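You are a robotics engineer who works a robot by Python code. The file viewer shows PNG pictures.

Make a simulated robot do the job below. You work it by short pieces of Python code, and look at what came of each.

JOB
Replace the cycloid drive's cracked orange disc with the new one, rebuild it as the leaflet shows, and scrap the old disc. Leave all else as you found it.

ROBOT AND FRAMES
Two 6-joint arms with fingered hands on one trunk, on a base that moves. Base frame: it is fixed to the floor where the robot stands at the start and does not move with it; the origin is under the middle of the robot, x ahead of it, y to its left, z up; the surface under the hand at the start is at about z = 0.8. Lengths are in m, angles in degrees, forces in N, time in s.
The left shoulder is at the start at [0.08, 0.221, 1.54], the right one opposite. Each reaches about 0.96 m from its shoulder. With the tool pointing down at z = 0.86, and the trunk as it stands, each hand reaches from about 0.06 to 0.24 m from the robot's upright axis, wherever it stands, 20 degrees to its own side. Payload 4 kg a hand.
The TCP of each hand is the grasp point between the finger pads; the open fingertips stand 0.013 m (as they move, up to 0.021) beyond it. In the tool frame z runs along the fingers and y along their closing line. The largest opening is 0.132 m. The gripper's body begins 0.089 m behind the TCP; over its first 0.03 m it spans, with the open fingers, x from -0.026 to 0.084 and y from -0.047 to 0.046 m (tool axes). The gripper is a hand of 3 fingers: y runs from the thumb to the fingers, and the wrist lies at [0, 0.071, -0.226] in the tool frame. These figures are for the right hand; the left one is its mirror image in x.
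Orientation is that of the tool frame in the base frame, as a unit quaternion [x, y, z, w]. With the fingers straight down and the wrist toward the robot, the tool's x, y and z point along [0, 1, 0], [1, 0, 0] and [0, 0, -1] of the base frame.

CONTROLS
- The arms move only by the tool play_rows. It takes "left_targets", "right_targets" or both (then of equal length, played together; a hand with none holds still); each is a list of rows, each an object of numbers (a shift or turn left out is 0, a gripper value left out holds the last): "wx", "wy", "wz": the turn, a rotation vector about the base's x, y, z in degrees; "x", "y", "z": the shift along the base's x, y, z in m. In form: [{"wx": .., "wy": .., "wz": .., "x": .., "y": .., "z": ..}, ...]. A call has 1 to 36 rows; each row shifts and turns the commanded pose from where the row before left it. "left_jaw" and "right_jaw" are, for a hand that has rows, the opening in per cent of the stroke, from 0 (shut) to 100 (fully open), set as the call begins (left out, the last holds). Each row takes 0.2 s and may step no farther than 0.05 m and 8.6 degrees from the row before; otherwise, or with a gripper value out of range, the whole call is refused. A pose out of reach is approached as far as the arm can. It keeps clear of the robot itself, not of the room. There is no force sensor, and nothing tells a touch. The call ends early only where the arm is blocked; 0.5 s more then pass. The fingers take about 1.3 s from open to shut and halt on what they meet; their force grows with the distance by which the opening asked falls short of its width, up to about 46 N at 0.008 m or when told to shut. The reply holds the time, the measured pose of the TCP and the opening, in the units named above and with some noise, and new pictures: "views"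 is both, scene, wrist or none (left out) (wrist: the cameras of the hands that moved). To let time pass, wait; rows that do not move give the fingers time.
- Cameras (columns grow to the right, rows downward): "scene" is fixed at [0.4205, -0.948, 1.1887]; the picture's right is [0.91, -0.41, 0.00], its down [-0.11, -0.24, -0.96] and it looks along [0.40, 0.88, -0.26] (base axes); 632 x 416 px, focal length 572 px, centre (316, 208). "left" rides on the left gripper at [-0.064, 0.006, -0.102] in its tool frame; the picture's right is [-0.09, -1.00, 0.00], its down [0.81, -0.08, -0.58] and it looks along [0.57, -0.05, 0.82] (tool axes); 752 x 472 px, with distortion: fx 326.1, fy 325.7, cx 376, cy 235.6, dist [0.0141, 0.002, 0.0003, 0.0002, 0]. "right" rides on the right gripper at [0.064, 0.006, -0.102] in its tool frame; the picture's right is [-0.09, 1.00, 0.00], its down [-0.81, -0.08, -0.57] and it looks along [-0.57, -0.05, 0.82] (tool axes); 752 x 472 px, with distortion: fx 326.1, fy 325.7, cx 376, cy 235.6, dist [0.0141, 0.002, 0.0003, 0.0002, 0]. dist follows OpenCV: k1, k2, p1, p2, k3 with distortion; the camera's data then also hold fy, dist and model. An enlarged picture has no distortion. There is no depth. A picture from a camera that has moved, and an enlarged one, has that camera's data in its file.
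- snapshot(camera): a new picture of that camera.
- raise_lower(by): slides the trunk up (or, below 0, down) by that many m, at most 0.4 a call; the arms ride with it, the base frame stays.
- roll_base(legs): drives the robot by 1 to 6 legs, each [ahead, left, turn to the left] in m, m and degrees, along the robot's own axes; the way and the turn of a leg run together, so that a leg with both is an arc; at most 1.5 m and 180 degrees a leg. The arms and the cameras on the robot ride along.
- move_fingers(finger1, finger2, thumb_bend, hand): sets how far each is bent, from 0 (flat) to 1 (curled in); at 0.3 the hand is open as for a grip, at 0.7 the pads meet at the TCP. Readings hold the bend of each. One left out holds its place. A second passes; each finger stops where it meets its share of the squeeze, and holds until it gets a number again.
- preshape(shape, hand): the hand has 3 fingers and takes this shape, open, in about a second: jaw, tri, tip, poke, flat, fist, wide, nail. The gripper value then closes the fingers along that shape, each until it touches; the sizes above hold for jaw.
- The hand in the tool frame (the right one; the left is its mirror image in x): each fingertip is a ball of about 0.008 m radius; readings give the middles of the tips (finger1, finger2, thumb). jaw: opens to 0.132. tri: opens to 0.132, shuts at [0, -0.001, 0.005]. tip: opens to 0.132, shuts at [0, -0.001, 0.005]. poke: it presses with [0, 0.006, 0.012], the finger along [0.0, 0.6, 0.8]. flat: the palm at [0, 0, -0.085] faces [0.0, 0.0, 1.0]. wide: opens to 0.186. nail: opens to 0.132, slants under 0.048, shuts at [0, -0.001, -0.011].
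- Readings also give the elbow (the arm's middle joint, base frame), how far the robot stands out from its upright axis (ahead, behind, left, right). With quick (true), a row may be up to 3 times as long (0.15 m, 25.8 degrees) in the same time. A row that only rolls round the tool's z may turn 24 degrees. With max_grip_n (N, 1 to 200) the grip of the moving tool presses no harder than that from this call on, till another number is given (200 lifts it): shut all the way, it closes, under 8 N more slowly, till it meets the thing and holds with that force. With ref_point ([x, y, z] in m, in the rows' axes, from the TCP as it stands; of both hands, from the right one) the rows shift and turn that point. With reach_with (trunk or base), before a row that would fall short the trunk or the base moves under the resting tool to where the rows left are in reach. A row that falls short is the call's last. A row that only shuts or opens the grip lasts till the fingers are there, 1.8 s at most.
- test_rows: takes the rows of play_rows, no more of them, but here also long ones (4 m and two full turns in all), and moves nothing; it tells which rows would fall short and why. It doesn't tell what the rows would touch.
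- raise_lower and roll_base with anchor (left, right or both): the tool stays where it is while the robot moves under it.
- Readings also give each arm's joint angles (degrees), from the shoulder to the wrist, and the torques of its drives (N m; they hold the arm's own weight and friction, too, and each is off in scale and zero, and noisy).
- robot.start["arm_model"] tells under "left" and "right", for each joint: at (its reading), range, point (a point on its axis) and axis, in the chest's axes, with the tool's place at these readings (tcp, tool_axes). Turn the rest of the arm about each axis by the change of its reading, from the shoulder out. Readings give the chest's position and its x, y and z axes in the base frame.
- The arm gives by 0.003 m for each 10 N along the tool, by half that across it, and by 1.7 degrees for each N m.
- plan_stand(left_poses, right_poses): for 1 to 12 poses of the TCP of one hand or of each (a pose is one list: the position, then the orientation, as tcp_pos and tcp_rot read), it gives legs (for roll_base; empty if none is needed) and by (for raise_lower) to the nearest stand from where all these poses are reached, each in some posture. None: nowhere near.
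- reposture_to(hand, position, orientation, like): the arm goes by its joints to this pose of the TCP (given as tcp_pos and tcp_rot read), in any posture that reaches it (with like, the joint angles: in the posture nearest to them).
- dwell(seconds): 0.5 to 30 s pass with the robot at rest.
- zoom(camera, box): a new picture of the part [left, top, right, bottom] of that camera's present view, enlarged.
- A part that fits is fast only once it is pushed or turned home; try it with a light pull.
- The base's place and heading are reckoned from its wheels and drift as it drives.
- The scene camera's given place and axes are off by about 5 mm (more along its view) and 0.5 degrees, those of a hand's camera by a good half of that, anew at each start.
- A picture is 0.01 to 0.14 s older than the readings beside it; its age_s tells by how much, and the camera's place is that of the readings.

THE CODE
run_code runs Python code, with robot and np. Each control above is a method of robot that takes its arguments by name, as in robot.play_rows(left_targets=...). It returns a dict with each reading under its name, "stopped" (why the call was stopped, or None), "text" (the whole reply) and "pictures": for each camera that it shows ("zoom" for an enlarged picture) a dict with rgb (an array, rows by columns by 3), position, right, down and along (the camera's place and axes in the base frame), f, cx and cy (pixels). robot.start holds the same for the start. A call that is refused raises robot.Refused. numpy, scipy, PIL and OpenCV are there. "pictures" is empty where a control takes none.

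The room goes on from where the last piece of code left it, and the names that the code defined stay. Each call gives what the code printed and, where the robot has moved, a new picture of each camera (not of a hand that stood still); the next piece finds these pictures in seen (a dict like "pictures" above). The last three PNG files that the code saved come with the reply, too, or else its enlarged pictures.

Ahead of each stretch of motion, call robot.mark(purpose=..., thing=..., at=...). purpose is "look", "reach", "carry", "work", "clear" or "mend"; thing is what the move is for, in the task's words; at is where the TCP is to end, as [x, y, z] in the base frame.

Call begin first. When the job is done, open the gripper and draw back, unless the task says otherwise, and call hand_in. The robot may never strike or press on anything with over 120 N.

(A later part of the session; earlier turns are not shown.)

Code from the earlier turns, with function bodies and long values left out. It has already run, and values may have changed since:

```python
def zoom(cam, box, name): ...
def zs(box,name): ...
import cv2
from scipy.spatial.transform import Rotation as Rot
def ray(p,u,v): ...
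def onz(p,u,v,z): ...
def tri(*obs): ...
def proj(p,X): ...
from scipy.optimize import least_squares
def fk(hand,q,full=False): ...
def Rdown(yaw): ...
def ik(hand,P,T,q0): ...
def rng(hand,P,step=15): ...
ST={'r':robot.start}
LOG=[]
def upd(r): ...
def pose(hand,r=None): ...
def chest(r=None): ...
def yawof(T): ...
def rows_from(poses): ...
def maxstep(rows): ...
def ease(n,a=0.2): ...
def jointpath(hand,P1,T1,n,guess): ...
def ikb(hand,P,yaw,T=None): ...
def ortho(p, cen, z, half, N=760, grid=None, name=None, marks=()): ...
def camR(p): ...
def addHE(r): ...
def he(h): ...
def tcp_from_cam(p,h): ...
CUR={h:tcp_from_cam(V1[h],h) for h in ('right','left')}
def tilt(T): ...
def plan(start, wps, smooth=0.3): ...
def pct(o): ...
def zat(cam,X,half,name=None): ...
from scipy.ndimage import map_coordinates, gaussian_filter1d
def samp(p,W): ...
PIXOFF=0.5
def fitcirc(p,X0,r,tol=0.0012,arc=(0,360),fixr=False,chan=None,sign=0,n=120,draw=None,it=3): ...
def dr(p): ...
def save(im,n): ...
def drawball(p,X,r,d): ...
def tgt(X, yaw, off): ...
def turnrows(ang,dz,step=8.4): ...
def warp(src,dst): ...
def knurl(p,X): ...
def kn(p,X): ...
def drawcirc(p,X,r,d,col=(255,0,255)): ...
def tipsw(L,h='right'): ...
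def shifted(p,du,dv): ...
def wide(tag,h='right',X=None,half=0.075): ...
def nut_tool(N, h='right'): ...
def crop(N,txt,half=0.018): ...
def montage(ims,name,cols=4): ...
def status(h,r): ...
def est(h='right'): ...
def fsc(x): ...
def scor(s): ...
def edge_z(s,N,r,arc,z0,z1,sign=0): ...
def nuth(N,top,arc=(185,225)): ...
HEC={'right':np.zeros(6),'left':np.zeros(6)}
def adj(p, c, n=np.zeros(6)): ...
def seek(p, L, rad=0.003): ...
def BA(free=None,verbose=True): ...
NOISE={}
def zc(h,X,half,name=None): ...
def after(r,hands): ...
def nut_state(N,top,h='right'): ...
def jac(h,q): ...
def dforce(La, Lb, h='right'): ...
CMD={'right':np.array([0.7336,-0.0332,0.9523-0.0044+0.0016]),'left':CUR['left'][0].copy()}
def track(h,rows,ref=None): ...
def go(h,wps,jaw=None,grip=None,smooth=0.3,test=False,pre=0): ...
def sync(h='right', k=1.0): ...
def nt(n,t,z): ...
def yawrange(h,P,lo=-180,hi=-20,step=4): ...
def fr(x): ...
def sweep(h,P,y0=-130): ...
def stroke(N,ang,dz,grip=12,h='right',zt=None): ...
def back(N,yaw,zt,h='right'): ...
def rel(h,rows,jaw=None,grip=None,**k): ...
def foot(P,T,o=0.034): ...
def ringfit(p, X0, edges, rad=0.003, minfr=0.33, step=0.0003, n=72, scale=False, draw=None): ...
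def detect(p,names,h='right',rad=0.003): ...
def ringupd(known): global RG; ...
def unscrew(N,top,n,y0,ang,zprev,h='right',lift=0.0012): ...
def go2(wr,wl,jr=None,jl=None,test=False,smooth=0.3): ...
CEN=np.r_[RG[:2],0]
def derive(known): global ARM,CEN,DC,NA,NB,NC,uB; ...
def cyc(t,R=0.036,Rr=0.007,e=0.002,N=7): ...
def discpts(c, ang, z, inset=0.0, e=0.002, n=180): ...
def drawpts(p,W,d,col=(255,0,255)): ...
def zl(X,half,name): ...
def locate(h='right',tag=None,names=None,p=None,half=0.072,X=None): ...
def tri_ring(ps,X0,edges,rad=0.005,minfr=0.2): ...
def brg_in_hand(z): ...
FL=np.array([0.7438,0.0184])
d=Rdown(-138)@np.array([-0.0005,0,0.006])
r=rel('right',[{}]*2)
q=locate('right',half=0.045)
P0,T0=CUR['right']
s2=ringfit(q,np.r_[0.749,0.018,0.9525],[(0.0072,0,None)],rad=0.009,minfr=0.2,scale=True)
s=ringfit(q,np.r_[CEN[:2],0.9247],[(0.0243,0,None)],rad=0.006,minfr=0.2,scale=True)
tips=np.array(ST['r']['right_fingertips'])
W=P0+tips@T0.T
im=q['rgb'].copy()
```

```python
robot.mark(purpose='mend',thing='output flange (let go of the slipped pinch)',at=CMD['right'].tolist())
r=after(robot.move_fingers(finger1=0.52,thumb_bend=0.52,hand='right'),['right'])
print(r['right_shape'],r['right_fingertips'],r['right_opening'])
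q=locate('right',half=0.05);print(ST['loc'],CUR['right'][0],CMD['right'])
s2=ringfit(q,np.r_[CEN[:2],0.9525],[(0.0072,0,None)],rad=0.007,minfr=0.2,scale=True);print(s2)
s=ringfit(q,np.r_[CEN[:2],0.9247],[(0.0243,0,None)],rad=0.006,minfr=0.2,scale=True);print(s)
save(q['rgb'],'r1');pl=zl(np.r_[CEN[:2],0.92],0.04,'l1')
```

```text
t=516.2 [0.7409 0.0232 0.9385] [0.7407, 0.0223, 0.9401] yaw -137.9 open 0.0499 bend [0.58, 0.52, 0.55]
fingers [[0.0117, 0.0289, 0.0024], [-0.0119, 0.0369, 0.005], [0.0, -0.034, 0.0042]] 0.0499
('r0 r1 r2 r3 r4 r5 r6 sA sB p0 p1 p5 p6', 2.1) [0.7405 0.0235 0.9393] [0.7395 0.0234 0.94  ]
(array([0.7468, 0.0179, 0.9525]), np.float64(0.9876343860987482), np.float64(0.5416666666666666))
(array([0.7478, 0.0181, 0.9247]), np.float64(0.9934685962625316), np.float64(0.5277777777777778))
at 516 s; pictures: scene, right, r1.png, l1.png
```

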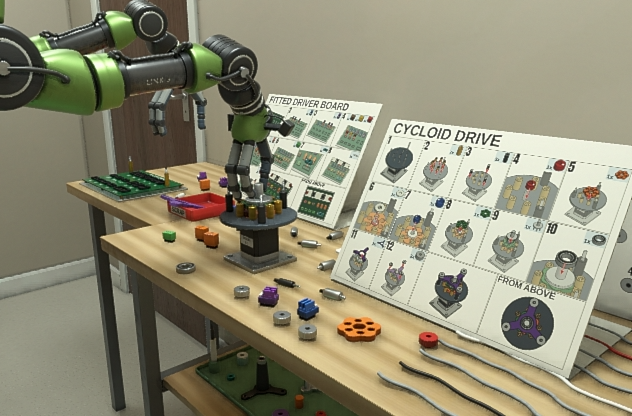

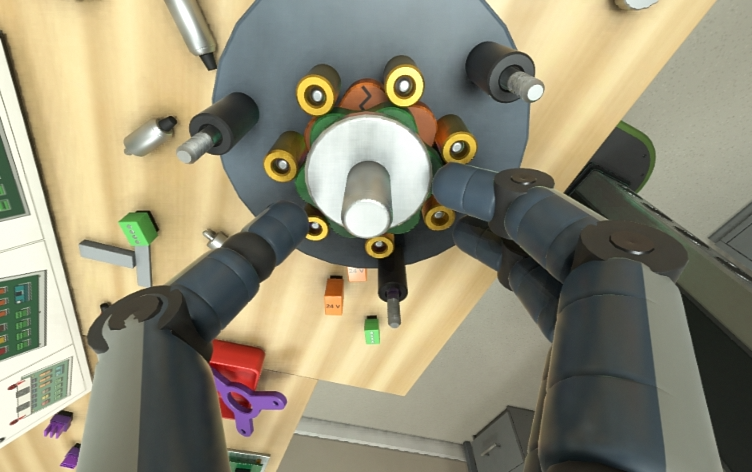

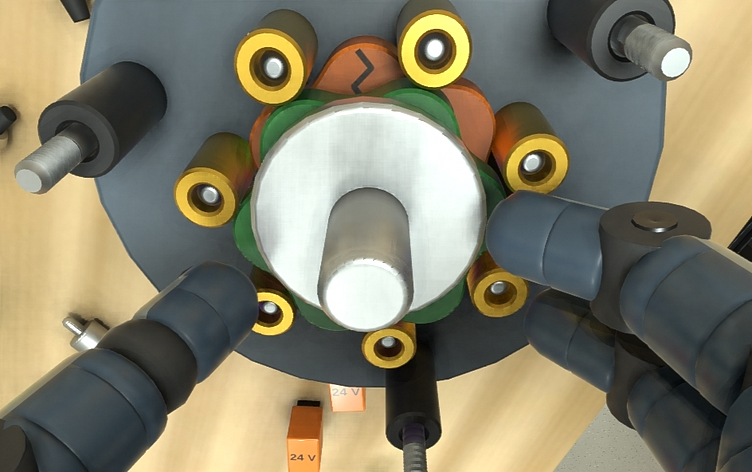

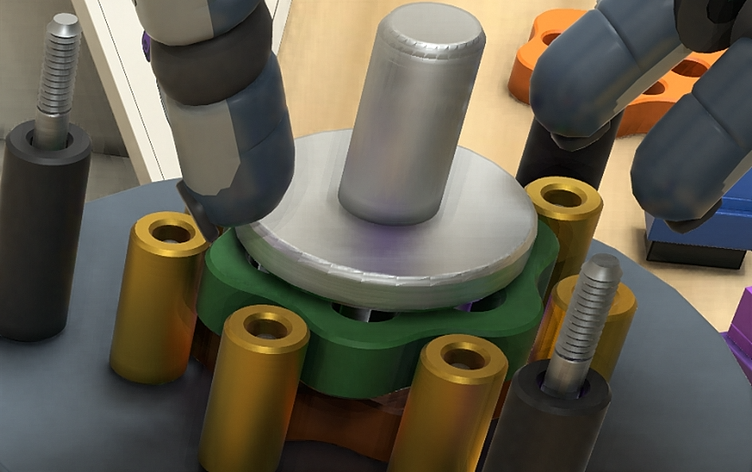

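```python
qr=locate('right',half=0.05);print(ST['loc'])
ql=locate('left',half=0.065);print(ST['loc'],NOISE['left'])
print(tri_ring([qr,ql],np.r_[0.747,0.018,0.9525],[(0.0072,0,None)]))
print(tri_ring([qr,ql],np.r_[0.747,0.018,0.9247],[(0.0243,0,None)]))
for nm,q in (('r',qr),('l',ql)):
    ortho(q,CEN,0.917,0.048,name='o'+nm,marks=[(CEN[0],CEN[1],0.0005)])
```

```text
('r0 r1 r2 r3 r4 r5 r6 sA sB p0 p1 p5 p6', 2.0)
('r1 r2 r3 r4 r5 sB', 0.9) [ 0.0006  0.     -0.0006  0.0007  0.0001  0.0011]
    (array([0.7473, 0.0177, 0.9525]), 1.0, np.float64(0.6111111111111112))
    (array([0.7472, 0.0179, 0.9525]), 1.0, np.float64(0.5277777777777778))
(array([0.7473, 0.0177, 0.9524]), [0.0, 0.0])
    (array([0.7472, 0.0182, 0.9247]), 1.0, np.float64(0.4722222222222222))
    (array([0.7472, 0.0188, 0.9247]), 1.0, np.float64(0.3472222222222222))
(array([0.7472, 0.0183, 0.9245]), [0.0001, 0.0001])
at 516 s; pictures: or.png, ol.png
```

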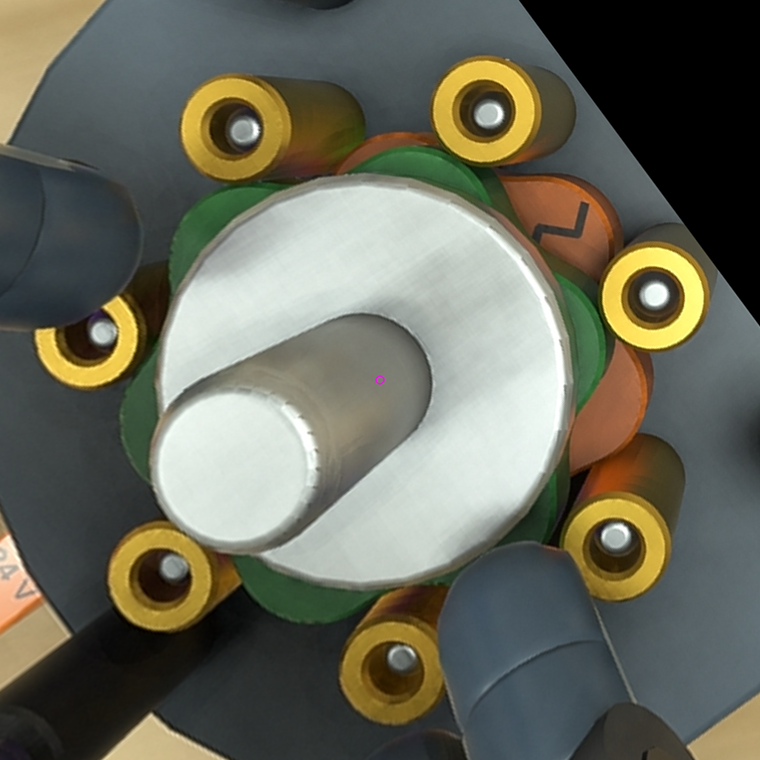

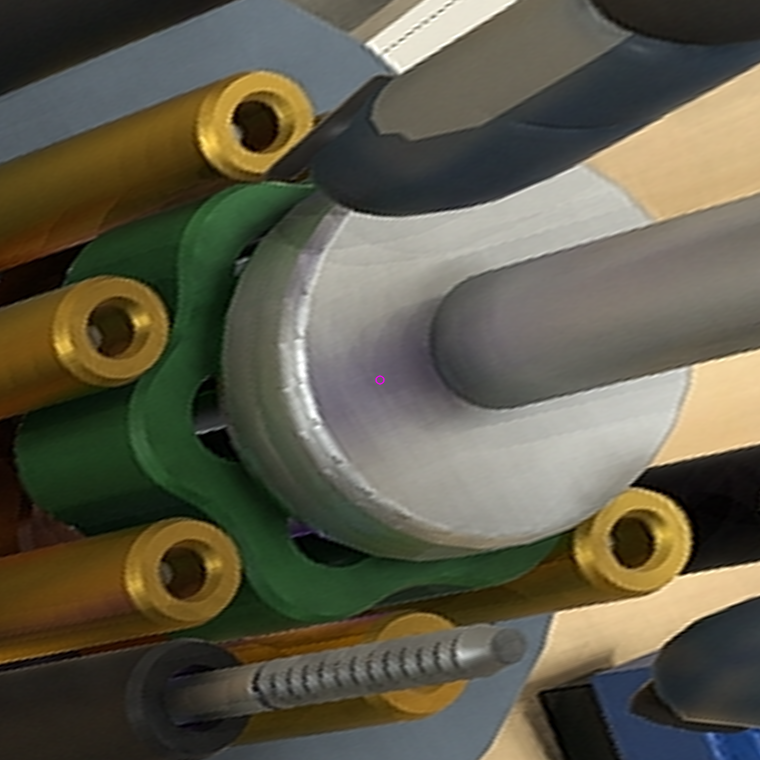

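```python
qr=locate('right',half=0.05);P0,T0=CUR['right']
tips=np.array(ST['r']['right_fingertips']);W=P0+tips@T0.T
ims=[]
for w in W:
    a=zc('right',w,0.016);im=a['rgb'].copy();drawball(a,w,0.008,im);ims.append(im[:,140:612])
for w in W:
    a=zc('left',w,0.016);im=a['rgb'].copy();drawball(a,w,0.008,im);ims.append(np.rot90(im,2)[:,140:612])
save(np.vstack([np.hstack(ims[:3]),np.hstack(ims[3:])]),'tips')
print(tips, HEC)
```

```text
[[ 0.0117  0.0289  0.0024]
 [-0.0119  0.0369  0.005 ]
 [ 0.     -0.034   0.0042]] {'right': array([ 0.0017, -0.0005,  0.0001, -0.003 , -0.0075,  0.0009]), 'left': array([-0.0002,  0.0001,  0.0002,  0.0013,  0.0007, -0.0034])}
at 516 s; pictures: tips.png
```

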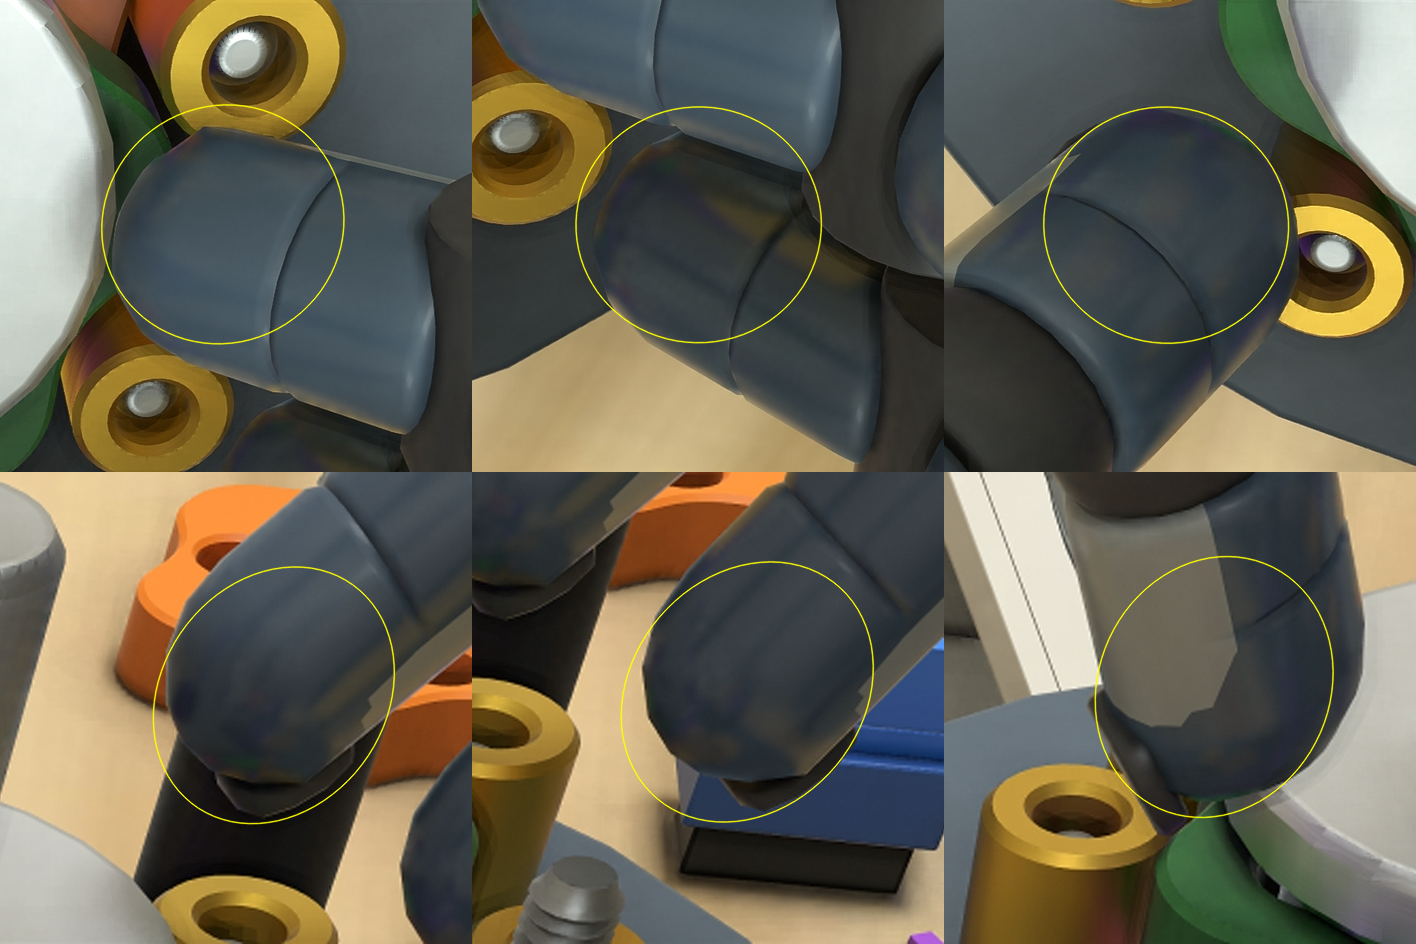

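```python
SH=np.array([0.7473,0.0179])
P=tgt(np.r_[SH,0.9397],-138,[-0.0003,0.003,0]);d=P-CUR['right'][0];print(P,d)
robot.mark(purpose='reach',thing='output flange (its shaft)',at=P.tolist())
r=go('right',[(CMD['right']+d,None,0.03)],grip=8)
print(r['right_fingertips'])
r=after(robot.move_fingers(finger1=0.63,finger2=0.63,thumb_bend=0.63,hand='right'),['right'])
print(r['right_fingertips'])
q=locate('right',half=0.055);print(ST['loc'],CUR['right'][0],CMD['right'])
s2=ringfit(q,np.r_[SH,0.9525],[(0.0072,0,None)],rad=0.004,minfr=0.2);print(s2,CUR['right'][1].T@(s2[0]-CUR['right'][0]))
save(q['rgb'],'r1')
```

```text
[0.7497 0.0197 0.9397] [ 0.0092 -0.0038  0.0004]
  t=517.5 [0.7496 0.0211 0.9403] [0.7509, 0.0198, 0.9415] yaw -138.0 open 0.0622 bend [0.52, 0.52, 0.52]
[[0.0125, 0.0377, 0.0055], [-0.0119, 0.0369, 0.005], [0.0001, -0.0399, 0.0039]]
  t=518.8 [0.7495 0.021  0.9401] [0.7509, 0.0196, 0.9414] yaw -138.0 open 0.029 bend [0.62, 0.61, 0.63]
[[0.0121, 0.0212, 0.006], [-0.012, 0.0224, 0.0055], [0.0006, -0.0207, 0.0044]]
('r0 r1 r3 r6 sA sB p0 p5 p6', 1.8) [0.7497 0.0203 0.9399] [0.7487 0.0196 0.9404]
(array([0.7473, 0.0177, 0.9525]), 1.0, np.float64(0.625)) [ 0.0003  0.0035 -0.0126]
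at 519 s; pictures: scene, right, r1.png
```

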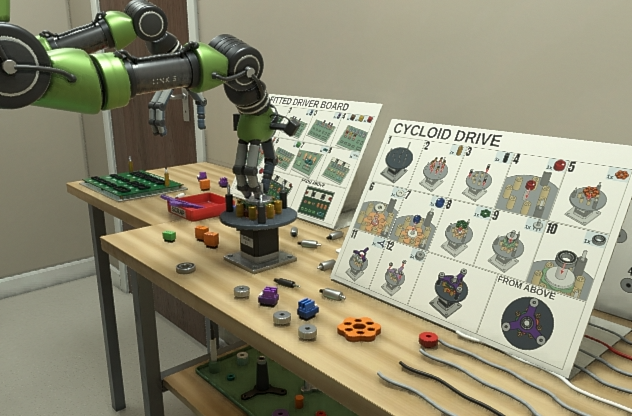

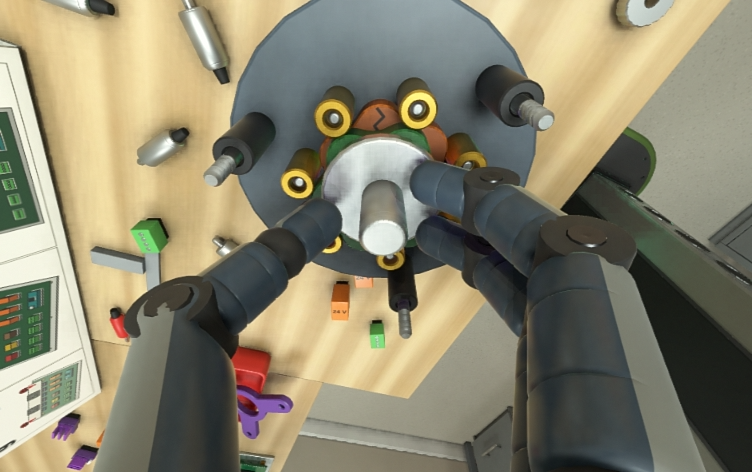

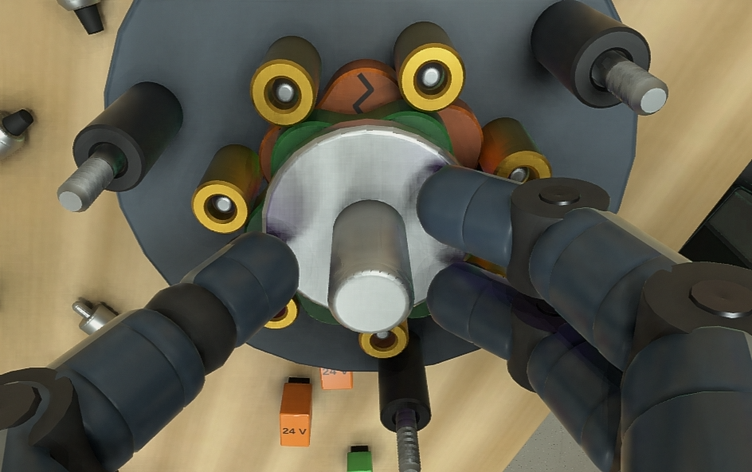

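```python
L0=LOG[-1]
r=after(robot.move_fingers(finger1=0.697,finger2=0.697,thumb_bend=0.697,hand='right'),['right'])
print(r['right_fingertips'])
q=locate('right',half=0.055);print(ST['loc'],CUR['right'][0],CMD['right'])
s2=ringfit(q,np.r_[SH,0.9525],[(0.0072,0,None)],rad=0.004,minfr=0.2);print(s2,CUR['right'][1].T@(s2[0]-CUR['right'][0]))
zc('right',np.r_[SH,0.938],0.025,'r1');zl(np.r_[SH,0.93],0.035,'l1')
print(dforce(L0,LOG[-1],'right'))
```

```text
t=520.2 [0.7492 0.0209 0.9394] [0.7506, 0.0211, 0.9407] yaw -137.9 open 0.0101 bend [0.69, 0.68, 0.69]
[[0.0112, 0.0104, 0.0042], [-0.0121, 0.0108, 0.0046], [-0.0001, -0.0119, 0.0049]]
('r0 r1 r3 r5 r6 sA sB p5 p6', 1.4) [0.7499 0.0208 0.9405] [0.7487 0.0196 0.9404]
(array([0.7465, 0.0177, 0.9525]), 1.0, np.float64(0.7083333333333334)) [-0.      0.0046 -0.012 ]
[1.5753 0.688  1.2713]
at 522 s; pictures: scene, right, r1.png, l1.png
```

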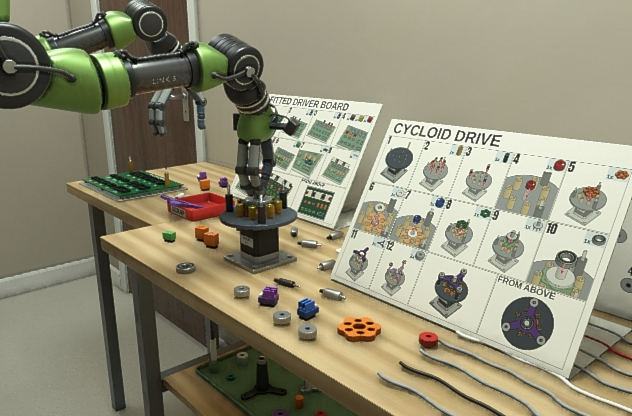

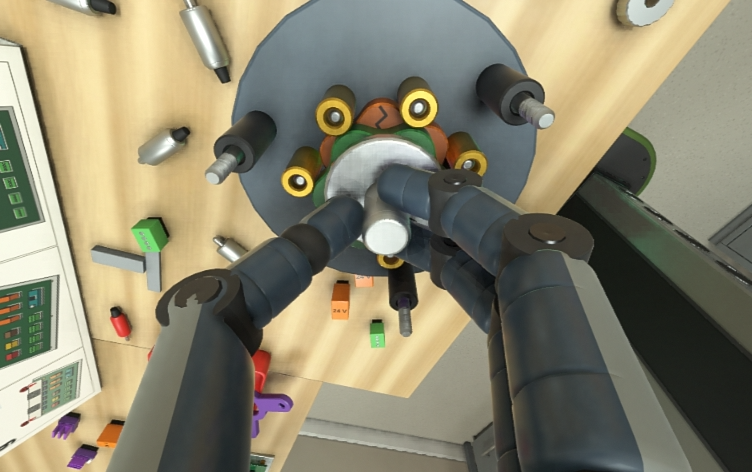

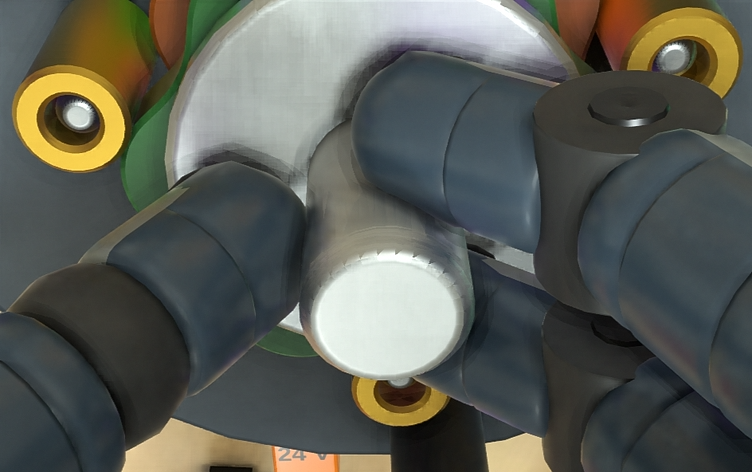

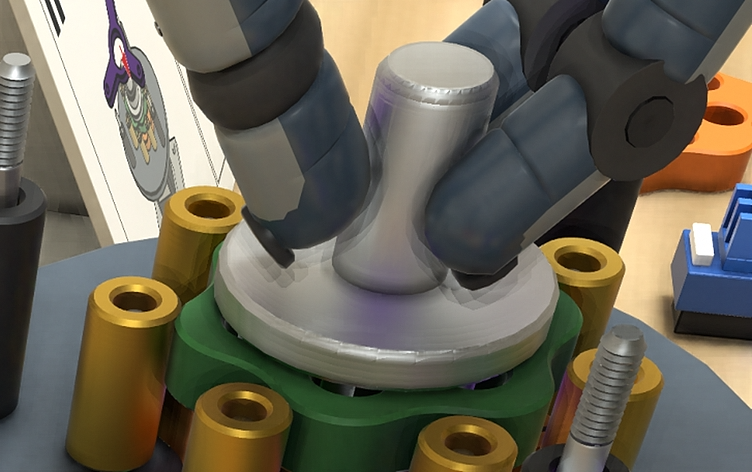

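```python
robot.mark(purpose='carry',thing='output flange',at=[0.7497,0.0203,0.99])
L0=LOG[-1]
r=rel('right',[{'z':0.001},{'z':0.0015},{'z':0.0015},{'z':0.002}])
print(r['right_fingertips'])
q=locate('right',half=0.055);print(ST['loc'],CUR['right'][0],CMD['right'])
ql=locate('left',half=0.065);print(ST['loc'])
print(tri_ring([q,ql],np.r_[SH,0.9555],[(0.0072,0,None)],rad=0.006))
zl(np.r_[SH,0.93],0.035,'l1')
print(dforce(L0,LOG[-1],'right'))
```

```text
t=523.7 [0.7491 0.0195 0.9472] [0.7489, 0.0195, 0.9473] yaw -137.9 open 0.0098 bend [0.69, 0.68, 0.69]
[[0.0112, 0.0104, 0.0042], [-0.013, 0.011, 0.006], [-0.0001, -0.0119, 0.0049]]
('r0 r1 r3 r5 r6 sA sB p0 p1 p5', 1.8) [0.7497 0.0205 0.947 ] [0.7487 0.0196 0.9464]
('r0 r1 r3 r4 r5 sB', 1.6)
    (array([0.7475, 0.0163, 0.9555]), 1.0, np.float64(0.5277777777777778))
    (array([0.7445, 0.0246, 0.9555]), 1.0, np.float64(0.6111111111111112))
(array([0.7463, 0.0179, 0.9525]), [0.0, 0.0])
[ 0.6951  1.002  -1.1897]
at 526 s; pictures: scene, right, l1.png
```

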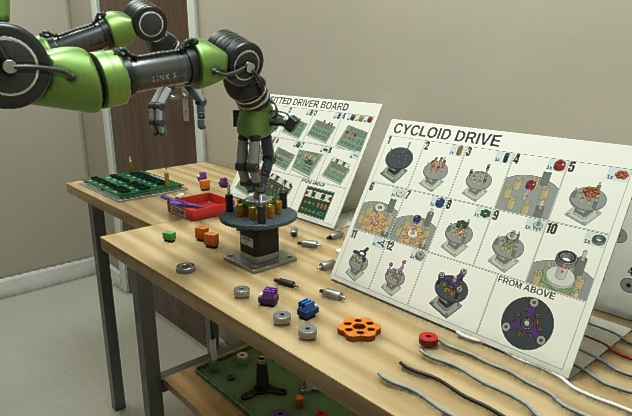

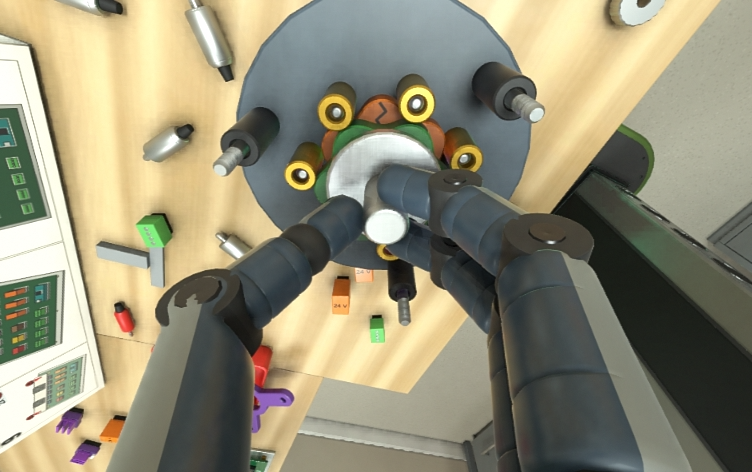

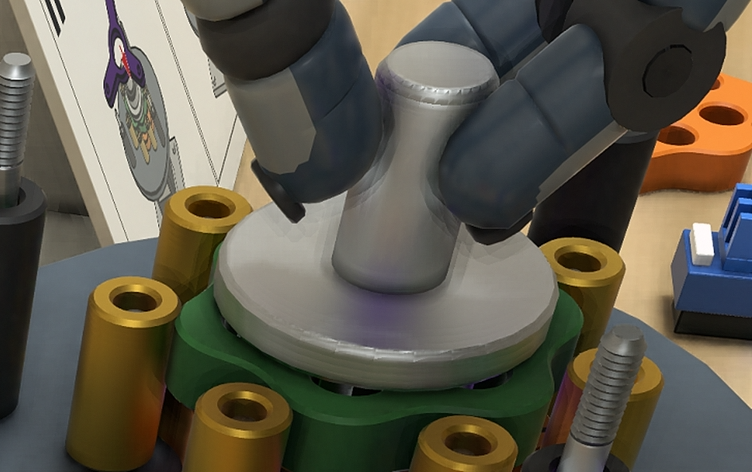

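```python
a=ST['right_pic'];b=robot.snapshot(camera='right')['pictures']['right']
print(a.get('age_s'),b.get('age_s'))
f=lambda im:cv2.resize(im[90:290,280:490],None,fx=3,fy=3,interpolation=cv2.INTER_CUBIC)
save(np.hstack([f(a['rgb']),f(b['rgb'])]),'cmp')
for L in LOG[-6:]: print(L['clock'],L['right_joint torques'],L['right_tcp_pos'])
```

```text
0.017 0.037
514.8 [3.45, 12.78, -0.44, 4.75, -1.04, 0.19, -0.62] [0.7395, 0.0254, 0.9416]
516.2 [0.3, 14.93, -0.68, 5.89, -0.01, 0.34, 0.01] [0.7407, 0.0223, 0.9401]
517.5 [0.67, 15.81, -0.79, 5.63, 0.01, 0.25, -0.06] [0.7509, 0.0198, 0.9415]
518.8 [0.62, 15.39, -0.71, 5.84, 0.0, 0.38, 0.03] [0.7509, 0.0196, 0.9414]
520.2 [0.6, 13.65, -0.61, 5.05, -0.19, 0.1, -0.04] [0.7506, 0.0211, 0.9407]
523.7 [0.98, 13.65, -0.41, 5.32, -0.27, 0.0, 0.02] [0.7489, 0.0195, 0.9473]
at 529 s; pictures: cmp.png
```

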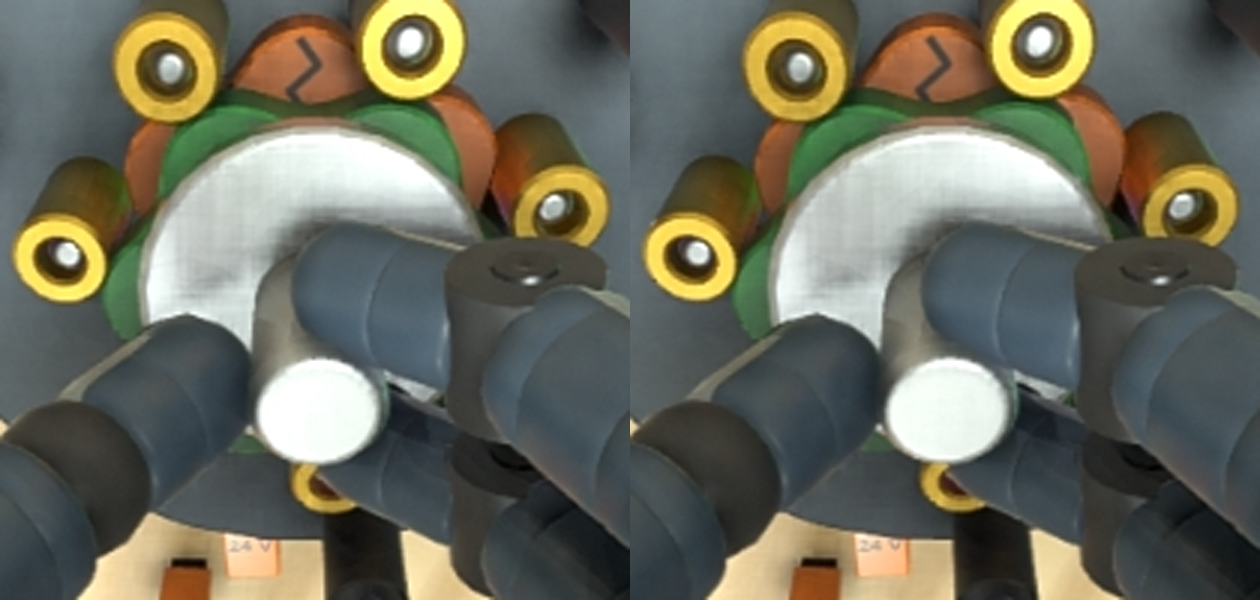

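```python
robot.mark(purpose='reach',thing='output flange (its shaft)',at=[0.7487,0.0196,0.9464])
d=Rdown(-138)@np.array([0,0.0008,0.001])
r=rel('right',[{'x':d[0],'y':d[1],'z':d[2]}],grip=18)
r=after(robot.move_fingers(finger1=0.725,finger2=0.725,thumb_bend=0.705,hand='right'),['right'])
print(r['right_fingertips'],r['right_joint torques'])
q=locate('right',half=0.055);print(ST['loc'],CUR['right'][0],CMD['right'])
s2=ringfit(q,np.r_[SH,0.9525],[(0.0072,0,None)],rad=0.005,minfr=0.2);print(s2,CUR['right'][1].T@(s2[0]-CUR['right'][0]))
robot.mark(purpose='carry',thing='output flange',at=[0.7497,0.0203,0.99])
r=rel('right',[{'z':0.001},{'z':0.001},{'z':0.001}])
print(r['right_fingertips'],r['right_joint torques'])
q=locate('right',half=0.055);print(ST['loc'],CUR['right'][0],CMD['right'])
ql=locate('left',half=0.065);print(ST['loc'])
t=tri_ring([q,ql],np.r_[SH,0.954],[(0.0072,0,None)],rad=0.006);print(t, CUR['right'][1].T@(t[0]-CUR['right'][0]) if t else None)
zc('right',np.r_[SH,0.945],0.022,'r1');zl(np.r_[SH,0.93],0.035,'l1')
```

```text
t=529.5 [0.7494 0.0202 0.9466] [0.7495, 0.0197, 0.9464] yaw -137.8 open 0.0099 bend [0.69, 0.68, 0.69]
  t=530.9 [0.7482 0.0209 0.9453] [0.7486, 0.0193, 0.9452] yaw -137.9 open 0.0032 bend [0.72, 0.72, 0.7]
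[[0.0115, 0.0056, 0.0026], [-0.0124, 0.0042, 0.0025], [-0.0001, -0.0089, 0.0042]] [1.43, 14.91, -0.26, 5.49, -0.39, 0.06, -0.17]
('r0 r1 r5 r6 sA sB p5 p6', 1.4) [0.7487 0.0197 0.9455] [0.7481 0.0191 0.9454]
(array([0.7453, 0.0166, 0.9525]), 1.0, np.float64(0.25)) [-0.0001  0.0047 -0.007 ]
  t=532.2 [0.7498 0.0192 0.9481] [0.7493, 0.0181, 0.9491] yaw -138.0 open 0.0035 bend [0.72, 0.73, 0.68]
[[0.0121, 0.0025, 0.0042], [-0.0119, 0.002, 0.0018], [-0.0003, -0.0117, 0.0029]] [0.24, 16.1, -0.5, 6.23, -0.04, 0.38, 0.05]
('r0 r1 r5 r6 sA sB p0 p1 p5 p6', 2.3) [0.7498 0.0188 0.9484] [0.7481 0.0191 0.9484]
('r0 r1 r3 r4 sB', 1.1)
    (array([0.7484, 0.0168, 0.954 ]), 1.0, np.float64(0.3472222222222222))
    (array([0.7479, 0.0176, 0.954 ]), 1.0, np.float64(0.2361111111111111))
(array([0.7482, 0.017 , 0.9537]), [0.0001, 0.0001]) [ 0.0002  0.0024 -0.0053]
at 532 s; pictures: scene, right, r1.png, l1.png
```

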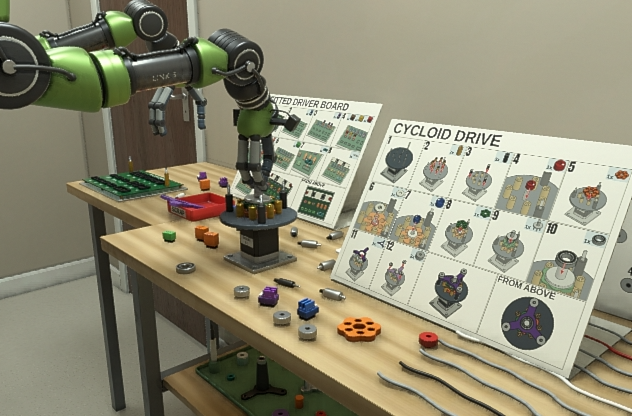

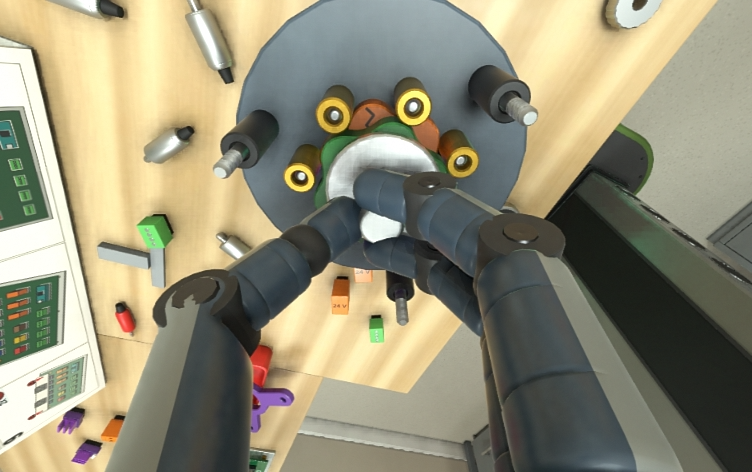

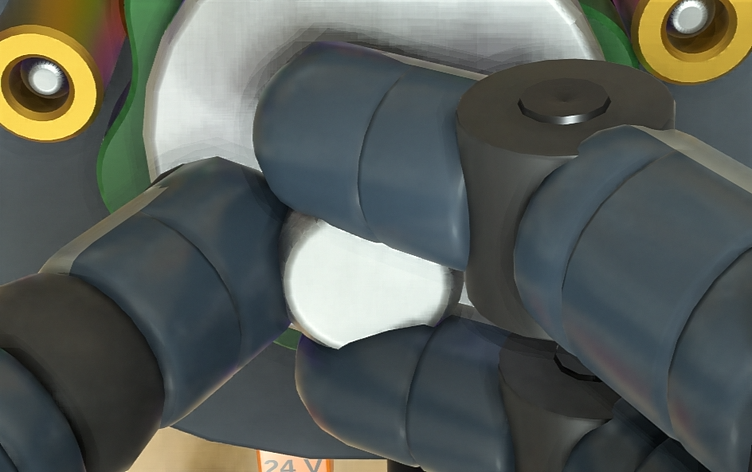

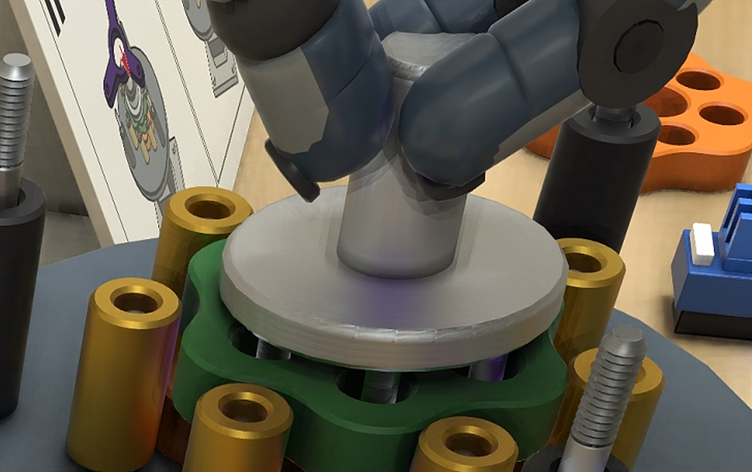

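```python
r=go('right',[(CMD['right']+[0,0,0.012],None,0.012)])
print(r['right_fingertips'],r['right_joint torques'])
q=locate('right',half=0.06);print(ST['loc'],CUR['right'][0],CMD['right'])
zc('right',np.r_[SH,0.945],0.04,'r1');zl(np.r_[SH,0.935],0.04,'l1')
```

```text
t=534.1 [0.7483 0.0189 0.9587] [0.7497, 0.0185, 0.959] yaw -138.0 open 0.0005 bend [0.73, 0.74, 0.7]
[[0.0121, 0.001, 0.0039], [-0.0116, 0.0023, -0.0004], [0.0, -0.0108, 0.0043]] [1.11, 15.3, -0.32, 6.26, 0.1, 0.28, -0.08]
('r0 r1 r5 r6 sA sB p0 p1 p5 p6', 1.6) [0.749  0.0194 0.9589] [0.7481 0.0191 0.9604]
at 534 s; pictures: scene, right, r1.png, l1.png
```

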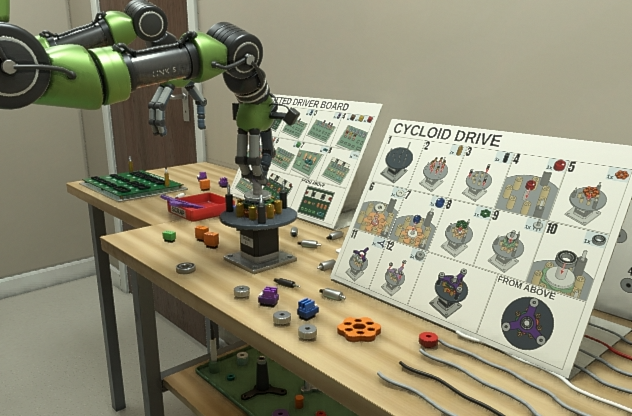

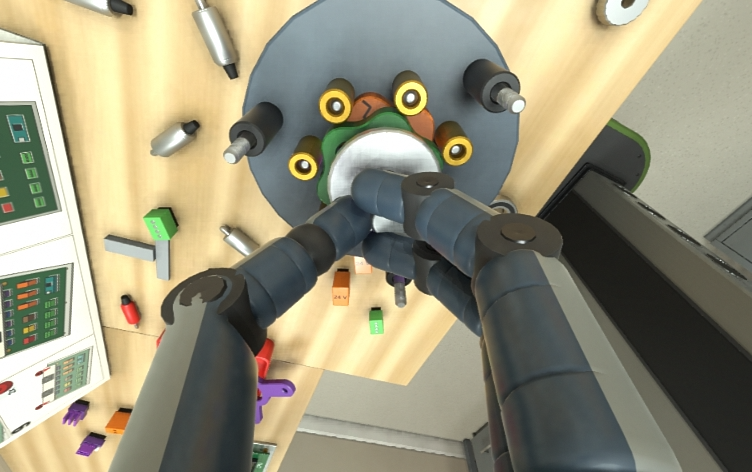

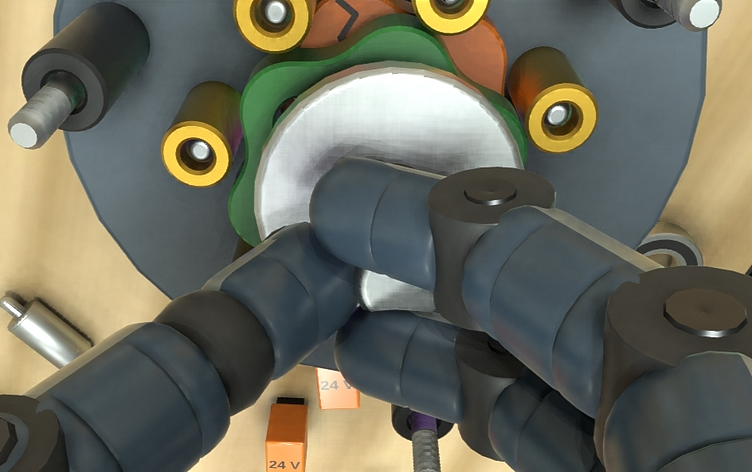

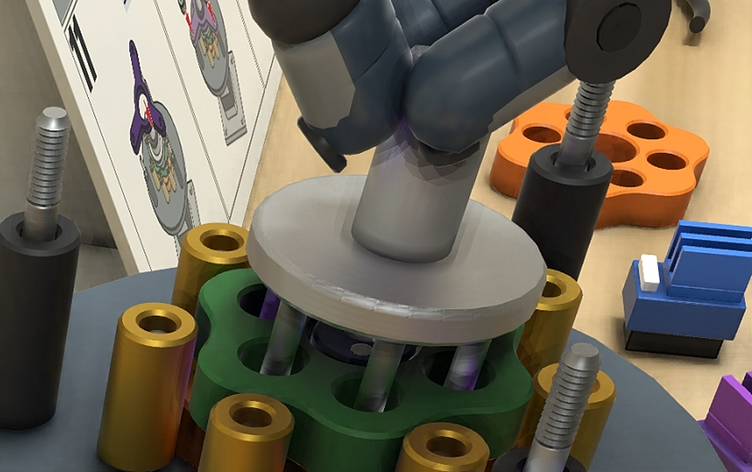

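```python
qr=locate('right',half=0.06);ql=locate('left',half=0.07);print(ST['loc'])
ar=zc('right',np.r_[SH,0.937],0.032);al=zc('left',np.r_[SH,0.937],0.03)
def ringpts(c,rv,r,dz=0,n=120):
    R=Rot.from_rotvec([rv[0],rv[1],0]).as_matrix();th=np.linspace(0,2*np.pi,n,endpoint=False)
    return np.array(c)+np.c_[r*np.cos(th),r*np.sin(th),dz+0*th]@R.T
def edgefit(ps,model,x0,scale,iters=(14,10,7,5,4),thr=5,mask=None,prior=None,show=None):
    # model(x)-> list of closed 3D curves; matches nearest strong image edges along the normals
    x=np.array(x0,float)
    for tol in iters:
        obs=[]
        for ip,p in enumerate(ps):
            im=gaussian_filter(p['rgb'].astype(float),(1,1,0));H,W_=im.shape[:2]
            for ic,C in enumerate(model(x)):
                uv=proj(p,C)-PIXOFF;t=np.roll(uv,-1,0)-np.roll(uv,1,0);nn=np.c_[t[:,1],-t[:,0]];nn/=np.linalg.norm(nn,axis=1)[:,None]+1e-9
                s=np.linspace(-tol,tol,int(8*tol)+1);Q=uv[:,None]+nn[:,None]*s[None,:,None]
                V=np.stack([map_coordinates(im[...,c],[Q[...,1],Q[...,0]],order=1,mode='nearest') for c in range(3)],-1)
                G=np.linalg.norm(np.gradient(V,s,axis=1),axis=2);j=G.argmax(1);g=G[np.arange(len(j)),j]
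                ok=(g>thr)&(j>0)&(j<len(s)-1)&(uv[:,0]>3)&(uv[:,0]<W_-4)&(uv[:,1]>3)&(uv[:,1]<H-4)
                if mask is not None: ok&=mask(ip,ic,C,V,j)
                obs.append((ip,ic,ok,(uv+nn*s[j][:,None]),nn))
        def f(x_):
            M=model(x_);res=[(((proj(ps[ip],M[ic])-PIXOFF-E)*nn).sum(1))[ok] for ip,ic,ok,E,nn in obs]
            if prior is not None: res.append(prior(x_))
            return np.concatenate(res)
        so=least_squares(f,x,x_scale=scale,loss='cauchy',f_scale=max(0.7,tol/6));x=so.x
    if show:
        ims=[]
        for ip,p in enumerate(ps):
            im=p['rgb'].copy()
            for C in model(x): drawpts(p,C,im)
            for jp,ic,ok,E,nn in obs:
                if jp==ip:
                    for u,v in E[ok]: cv2.circle(im,(int(round(u)),int(round(v))),1,(0,255,255),-1)
            ims.append(im)
        save(np.vstack(ims),show)
    return x,int((np.abs(so.fun)<1).sum()),len(so.fun)
from scipy.ndimage import gaussian_filter
best=[]
for z in (0.934,0.936,0.938):
  for rx,ry in ((0.05,-0.05),(0.1,-0.1),(0,0)):
    best.append(edgefit([ar,al],lambda x:[ringpts(x[:3],x[3:],0.0244)],[0.748,0.019,z,rx,ry],[.001]*3+[.03]*2))
best.sort(key=lambda b:-b[1]);print(best[:4])
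x=edgefit([ar,al],lambda x:[ringpts(x[:3],x[3:],0.0244)],best[0][0],[.001]*3+[.03]*2,iters=(4,),show='fit')[0]
ax=Rot.from_rotvec([x[3],x[4],0]).apply([0,0,1]);P0,T0=CUR['right']
print('axis in tool',T0.T@ax,'top in tool',T0.T@(x[:3]+ax*0.028-P0),'pin tips',x[:3]-ax*0.028)
```

```text
('r0 r1 r3 r4 sB sC', 1.0)
[(array([ 0.7491,  0.0178,  0.9352,  0.0418, -0.1649]), 46, 101), (array([ 0.7473,  0.0169,  0.9342,  0.0143, -0.0658]), 43, 116), (array([ 0.7491,  0.0183,  0.933 ,  0.1323, -0.1159]), 41, 105), (array([ 0.7486,  0.0175,  0.9344,  0.0236, -0.1062]), 36, 106)]
axis in tool [-0.085   0.1506 -0.9849] top in tool [-0.0009  0.0053 -0.0038] pin tips [0.7537 0.0187 0.9075]
at 534 s; pictures: fit.png
```

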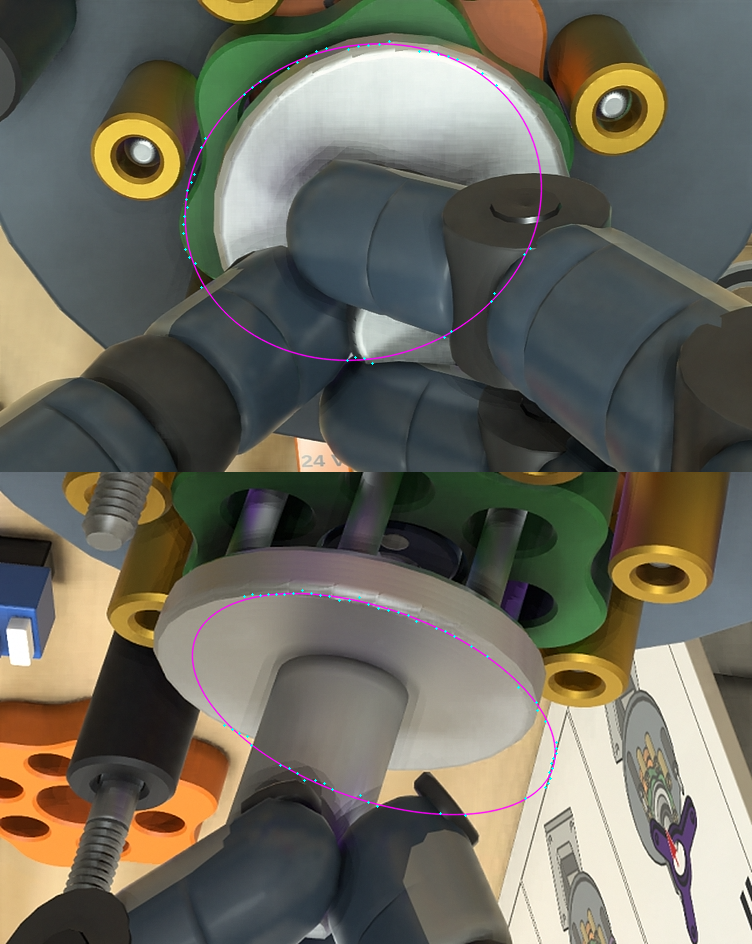

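```python
best=[]
for c in ([0.7445,0.015],[0.7455,0.0155],[0.744,0.0135]):
 for z in (0.934,0.936):
  for rx,ry in ((0.05,-0.05),(0.03,-0.03)):
    best.append(edgefit([ar,al],lambda x:[ringpts(x[:3],x[3:],0.0246)],c+[z,rx,ry],[.001]*3+[.03]*2,thr=3))
best.sort(key=lambda b:-b[1]);print(best[:4])
x=edgefit([ar,al],lambda x:[ringpts(x[:3],x[3:],0.0246)],best[0][0],[.001]*3+[.03]*2,iters=(4,),thr=3,show='fit')[0]
ax=Rot.from_rotvec([x[3],x[4],0]).apply([0,0,1]);P0,T0=CUR['right']
print('axis in tool',T0.T@ax,'top in tool',T0.T@(x[:3]+ax*0.028-P0),'pin tips',x[:3]-ax*0.028)
```

```text
[(array([ 0.7457,  0.0158,  0.9343,  0.0204, -0.0808]), 74, 158), (array([ 0.7451,  0.0166,  0.9347,  0.0177, -0.0706]), 67, 146), (array([ 0.7451,  0.0166,  0.9346,  0.0226, -0.0719]), 66, 146), (array([ 0.746 ,  0.0161,  0.9338, -0.009 , -0.0401]), 65, 138)]
axis in tool [-0.0425  0.0744 -0.9963] top in tool [-0.0007  0.0069 -0.0032] pin tips [0.7479 0.0164 0.9064]
at 534 s; pictures: fit.png
```

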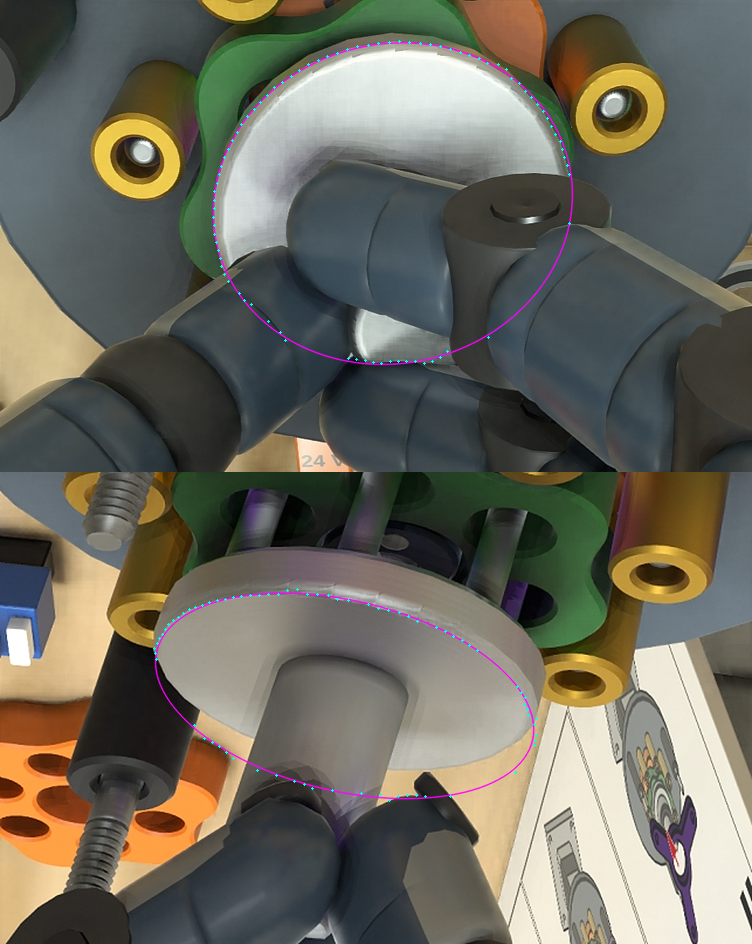

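```python
def curvefit(obs,model,x0,scale):
    def f(x):
        res=[]
        for p,pts,ic in obs:
            uv=proj(p,model(x)[ic])-PIXOFF;a=uv;b=np.roll(uv,-1,0)
            for q_ in np.array(pts,float):
                t=np.clip(((q_-a)*(b-a)).sum(1)/((b-a)**2).sum(1),0,1);D=q_-(a+t[:,None]*(b-a));k=np.linalg.norm(D,axis=1).argmin()
                res.append(np.linalg.norm(D[k])*np.sign(np.cross(b[k]-a[k],D[k])))
        return np.array(res)
    s=least_squares(f,x0,x_scale=scale,loss='soft_l1');return s.x,np.round(s.fun,1)
M=lambda x:[ringpts(x[:3],x[3:],0.0243,n=200),ringpts(x[:3],x[3:],0.0247,dz=-0.0045,n=200)]
x,res=curvefit([(al,[(156,185),(185,232),(215,251),(410,296),(465,294),(515,275),(541,240),(240,122),(330,126),(420,149),(495,192)],0),
  (al,[(200,88),(270,74),(350,81),(430,105),(500,145)],1),
  (ar,[(222,225),(232,160),(275,95),(340,55),(400,46),(470,60),(530,105),(562,165)],0)],M,[0.7457,0.0158,0.9343,0.05,0],[.001]*3+[.03]*2)
print(x,res)
ax=Rot.from_rotvec([x[3],x[4],0]).apply([0,0,1]);P0,T0=CUR['right']
print('axis in tool',T0.T@ax,'top in tool',T0.T@(x[:3]+ax*0.028-P0),'pin tips',x[:3]-ax*0.028)
ims=[]
for p in (ar,al):
    im=p['rgb'].copy()
    for C in M(x)+[ringpts(x[:3],x[3:],0.0072,dz=0.028),ringpts(x[:3],x[3:],0.0075)]: drawpts(p,C,im)
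    ims.append(im)
save(np.vstack(ims),'fit')
```

```text
[ 0.7448  0.0166  0.9331  0.0723 -0.0439] [-0.4  3.   1.5 -3.5 -0.3  2.1 11.1 -0.4 -2.3 -2.3 -3.8  8.9  8.5  6.2  3.1 -0.4 -3.1 -2.3  0.2  2.2  0.9 -0.3 -2.8 -2.3]
axis in tool [ 0.02    0.0825 -0.9964] top in tool [-0.0001  0.0072 -0.002 ] pin tips [0.7461 0.0187 0.9052]
at 534 s; pictures: fit.png
```

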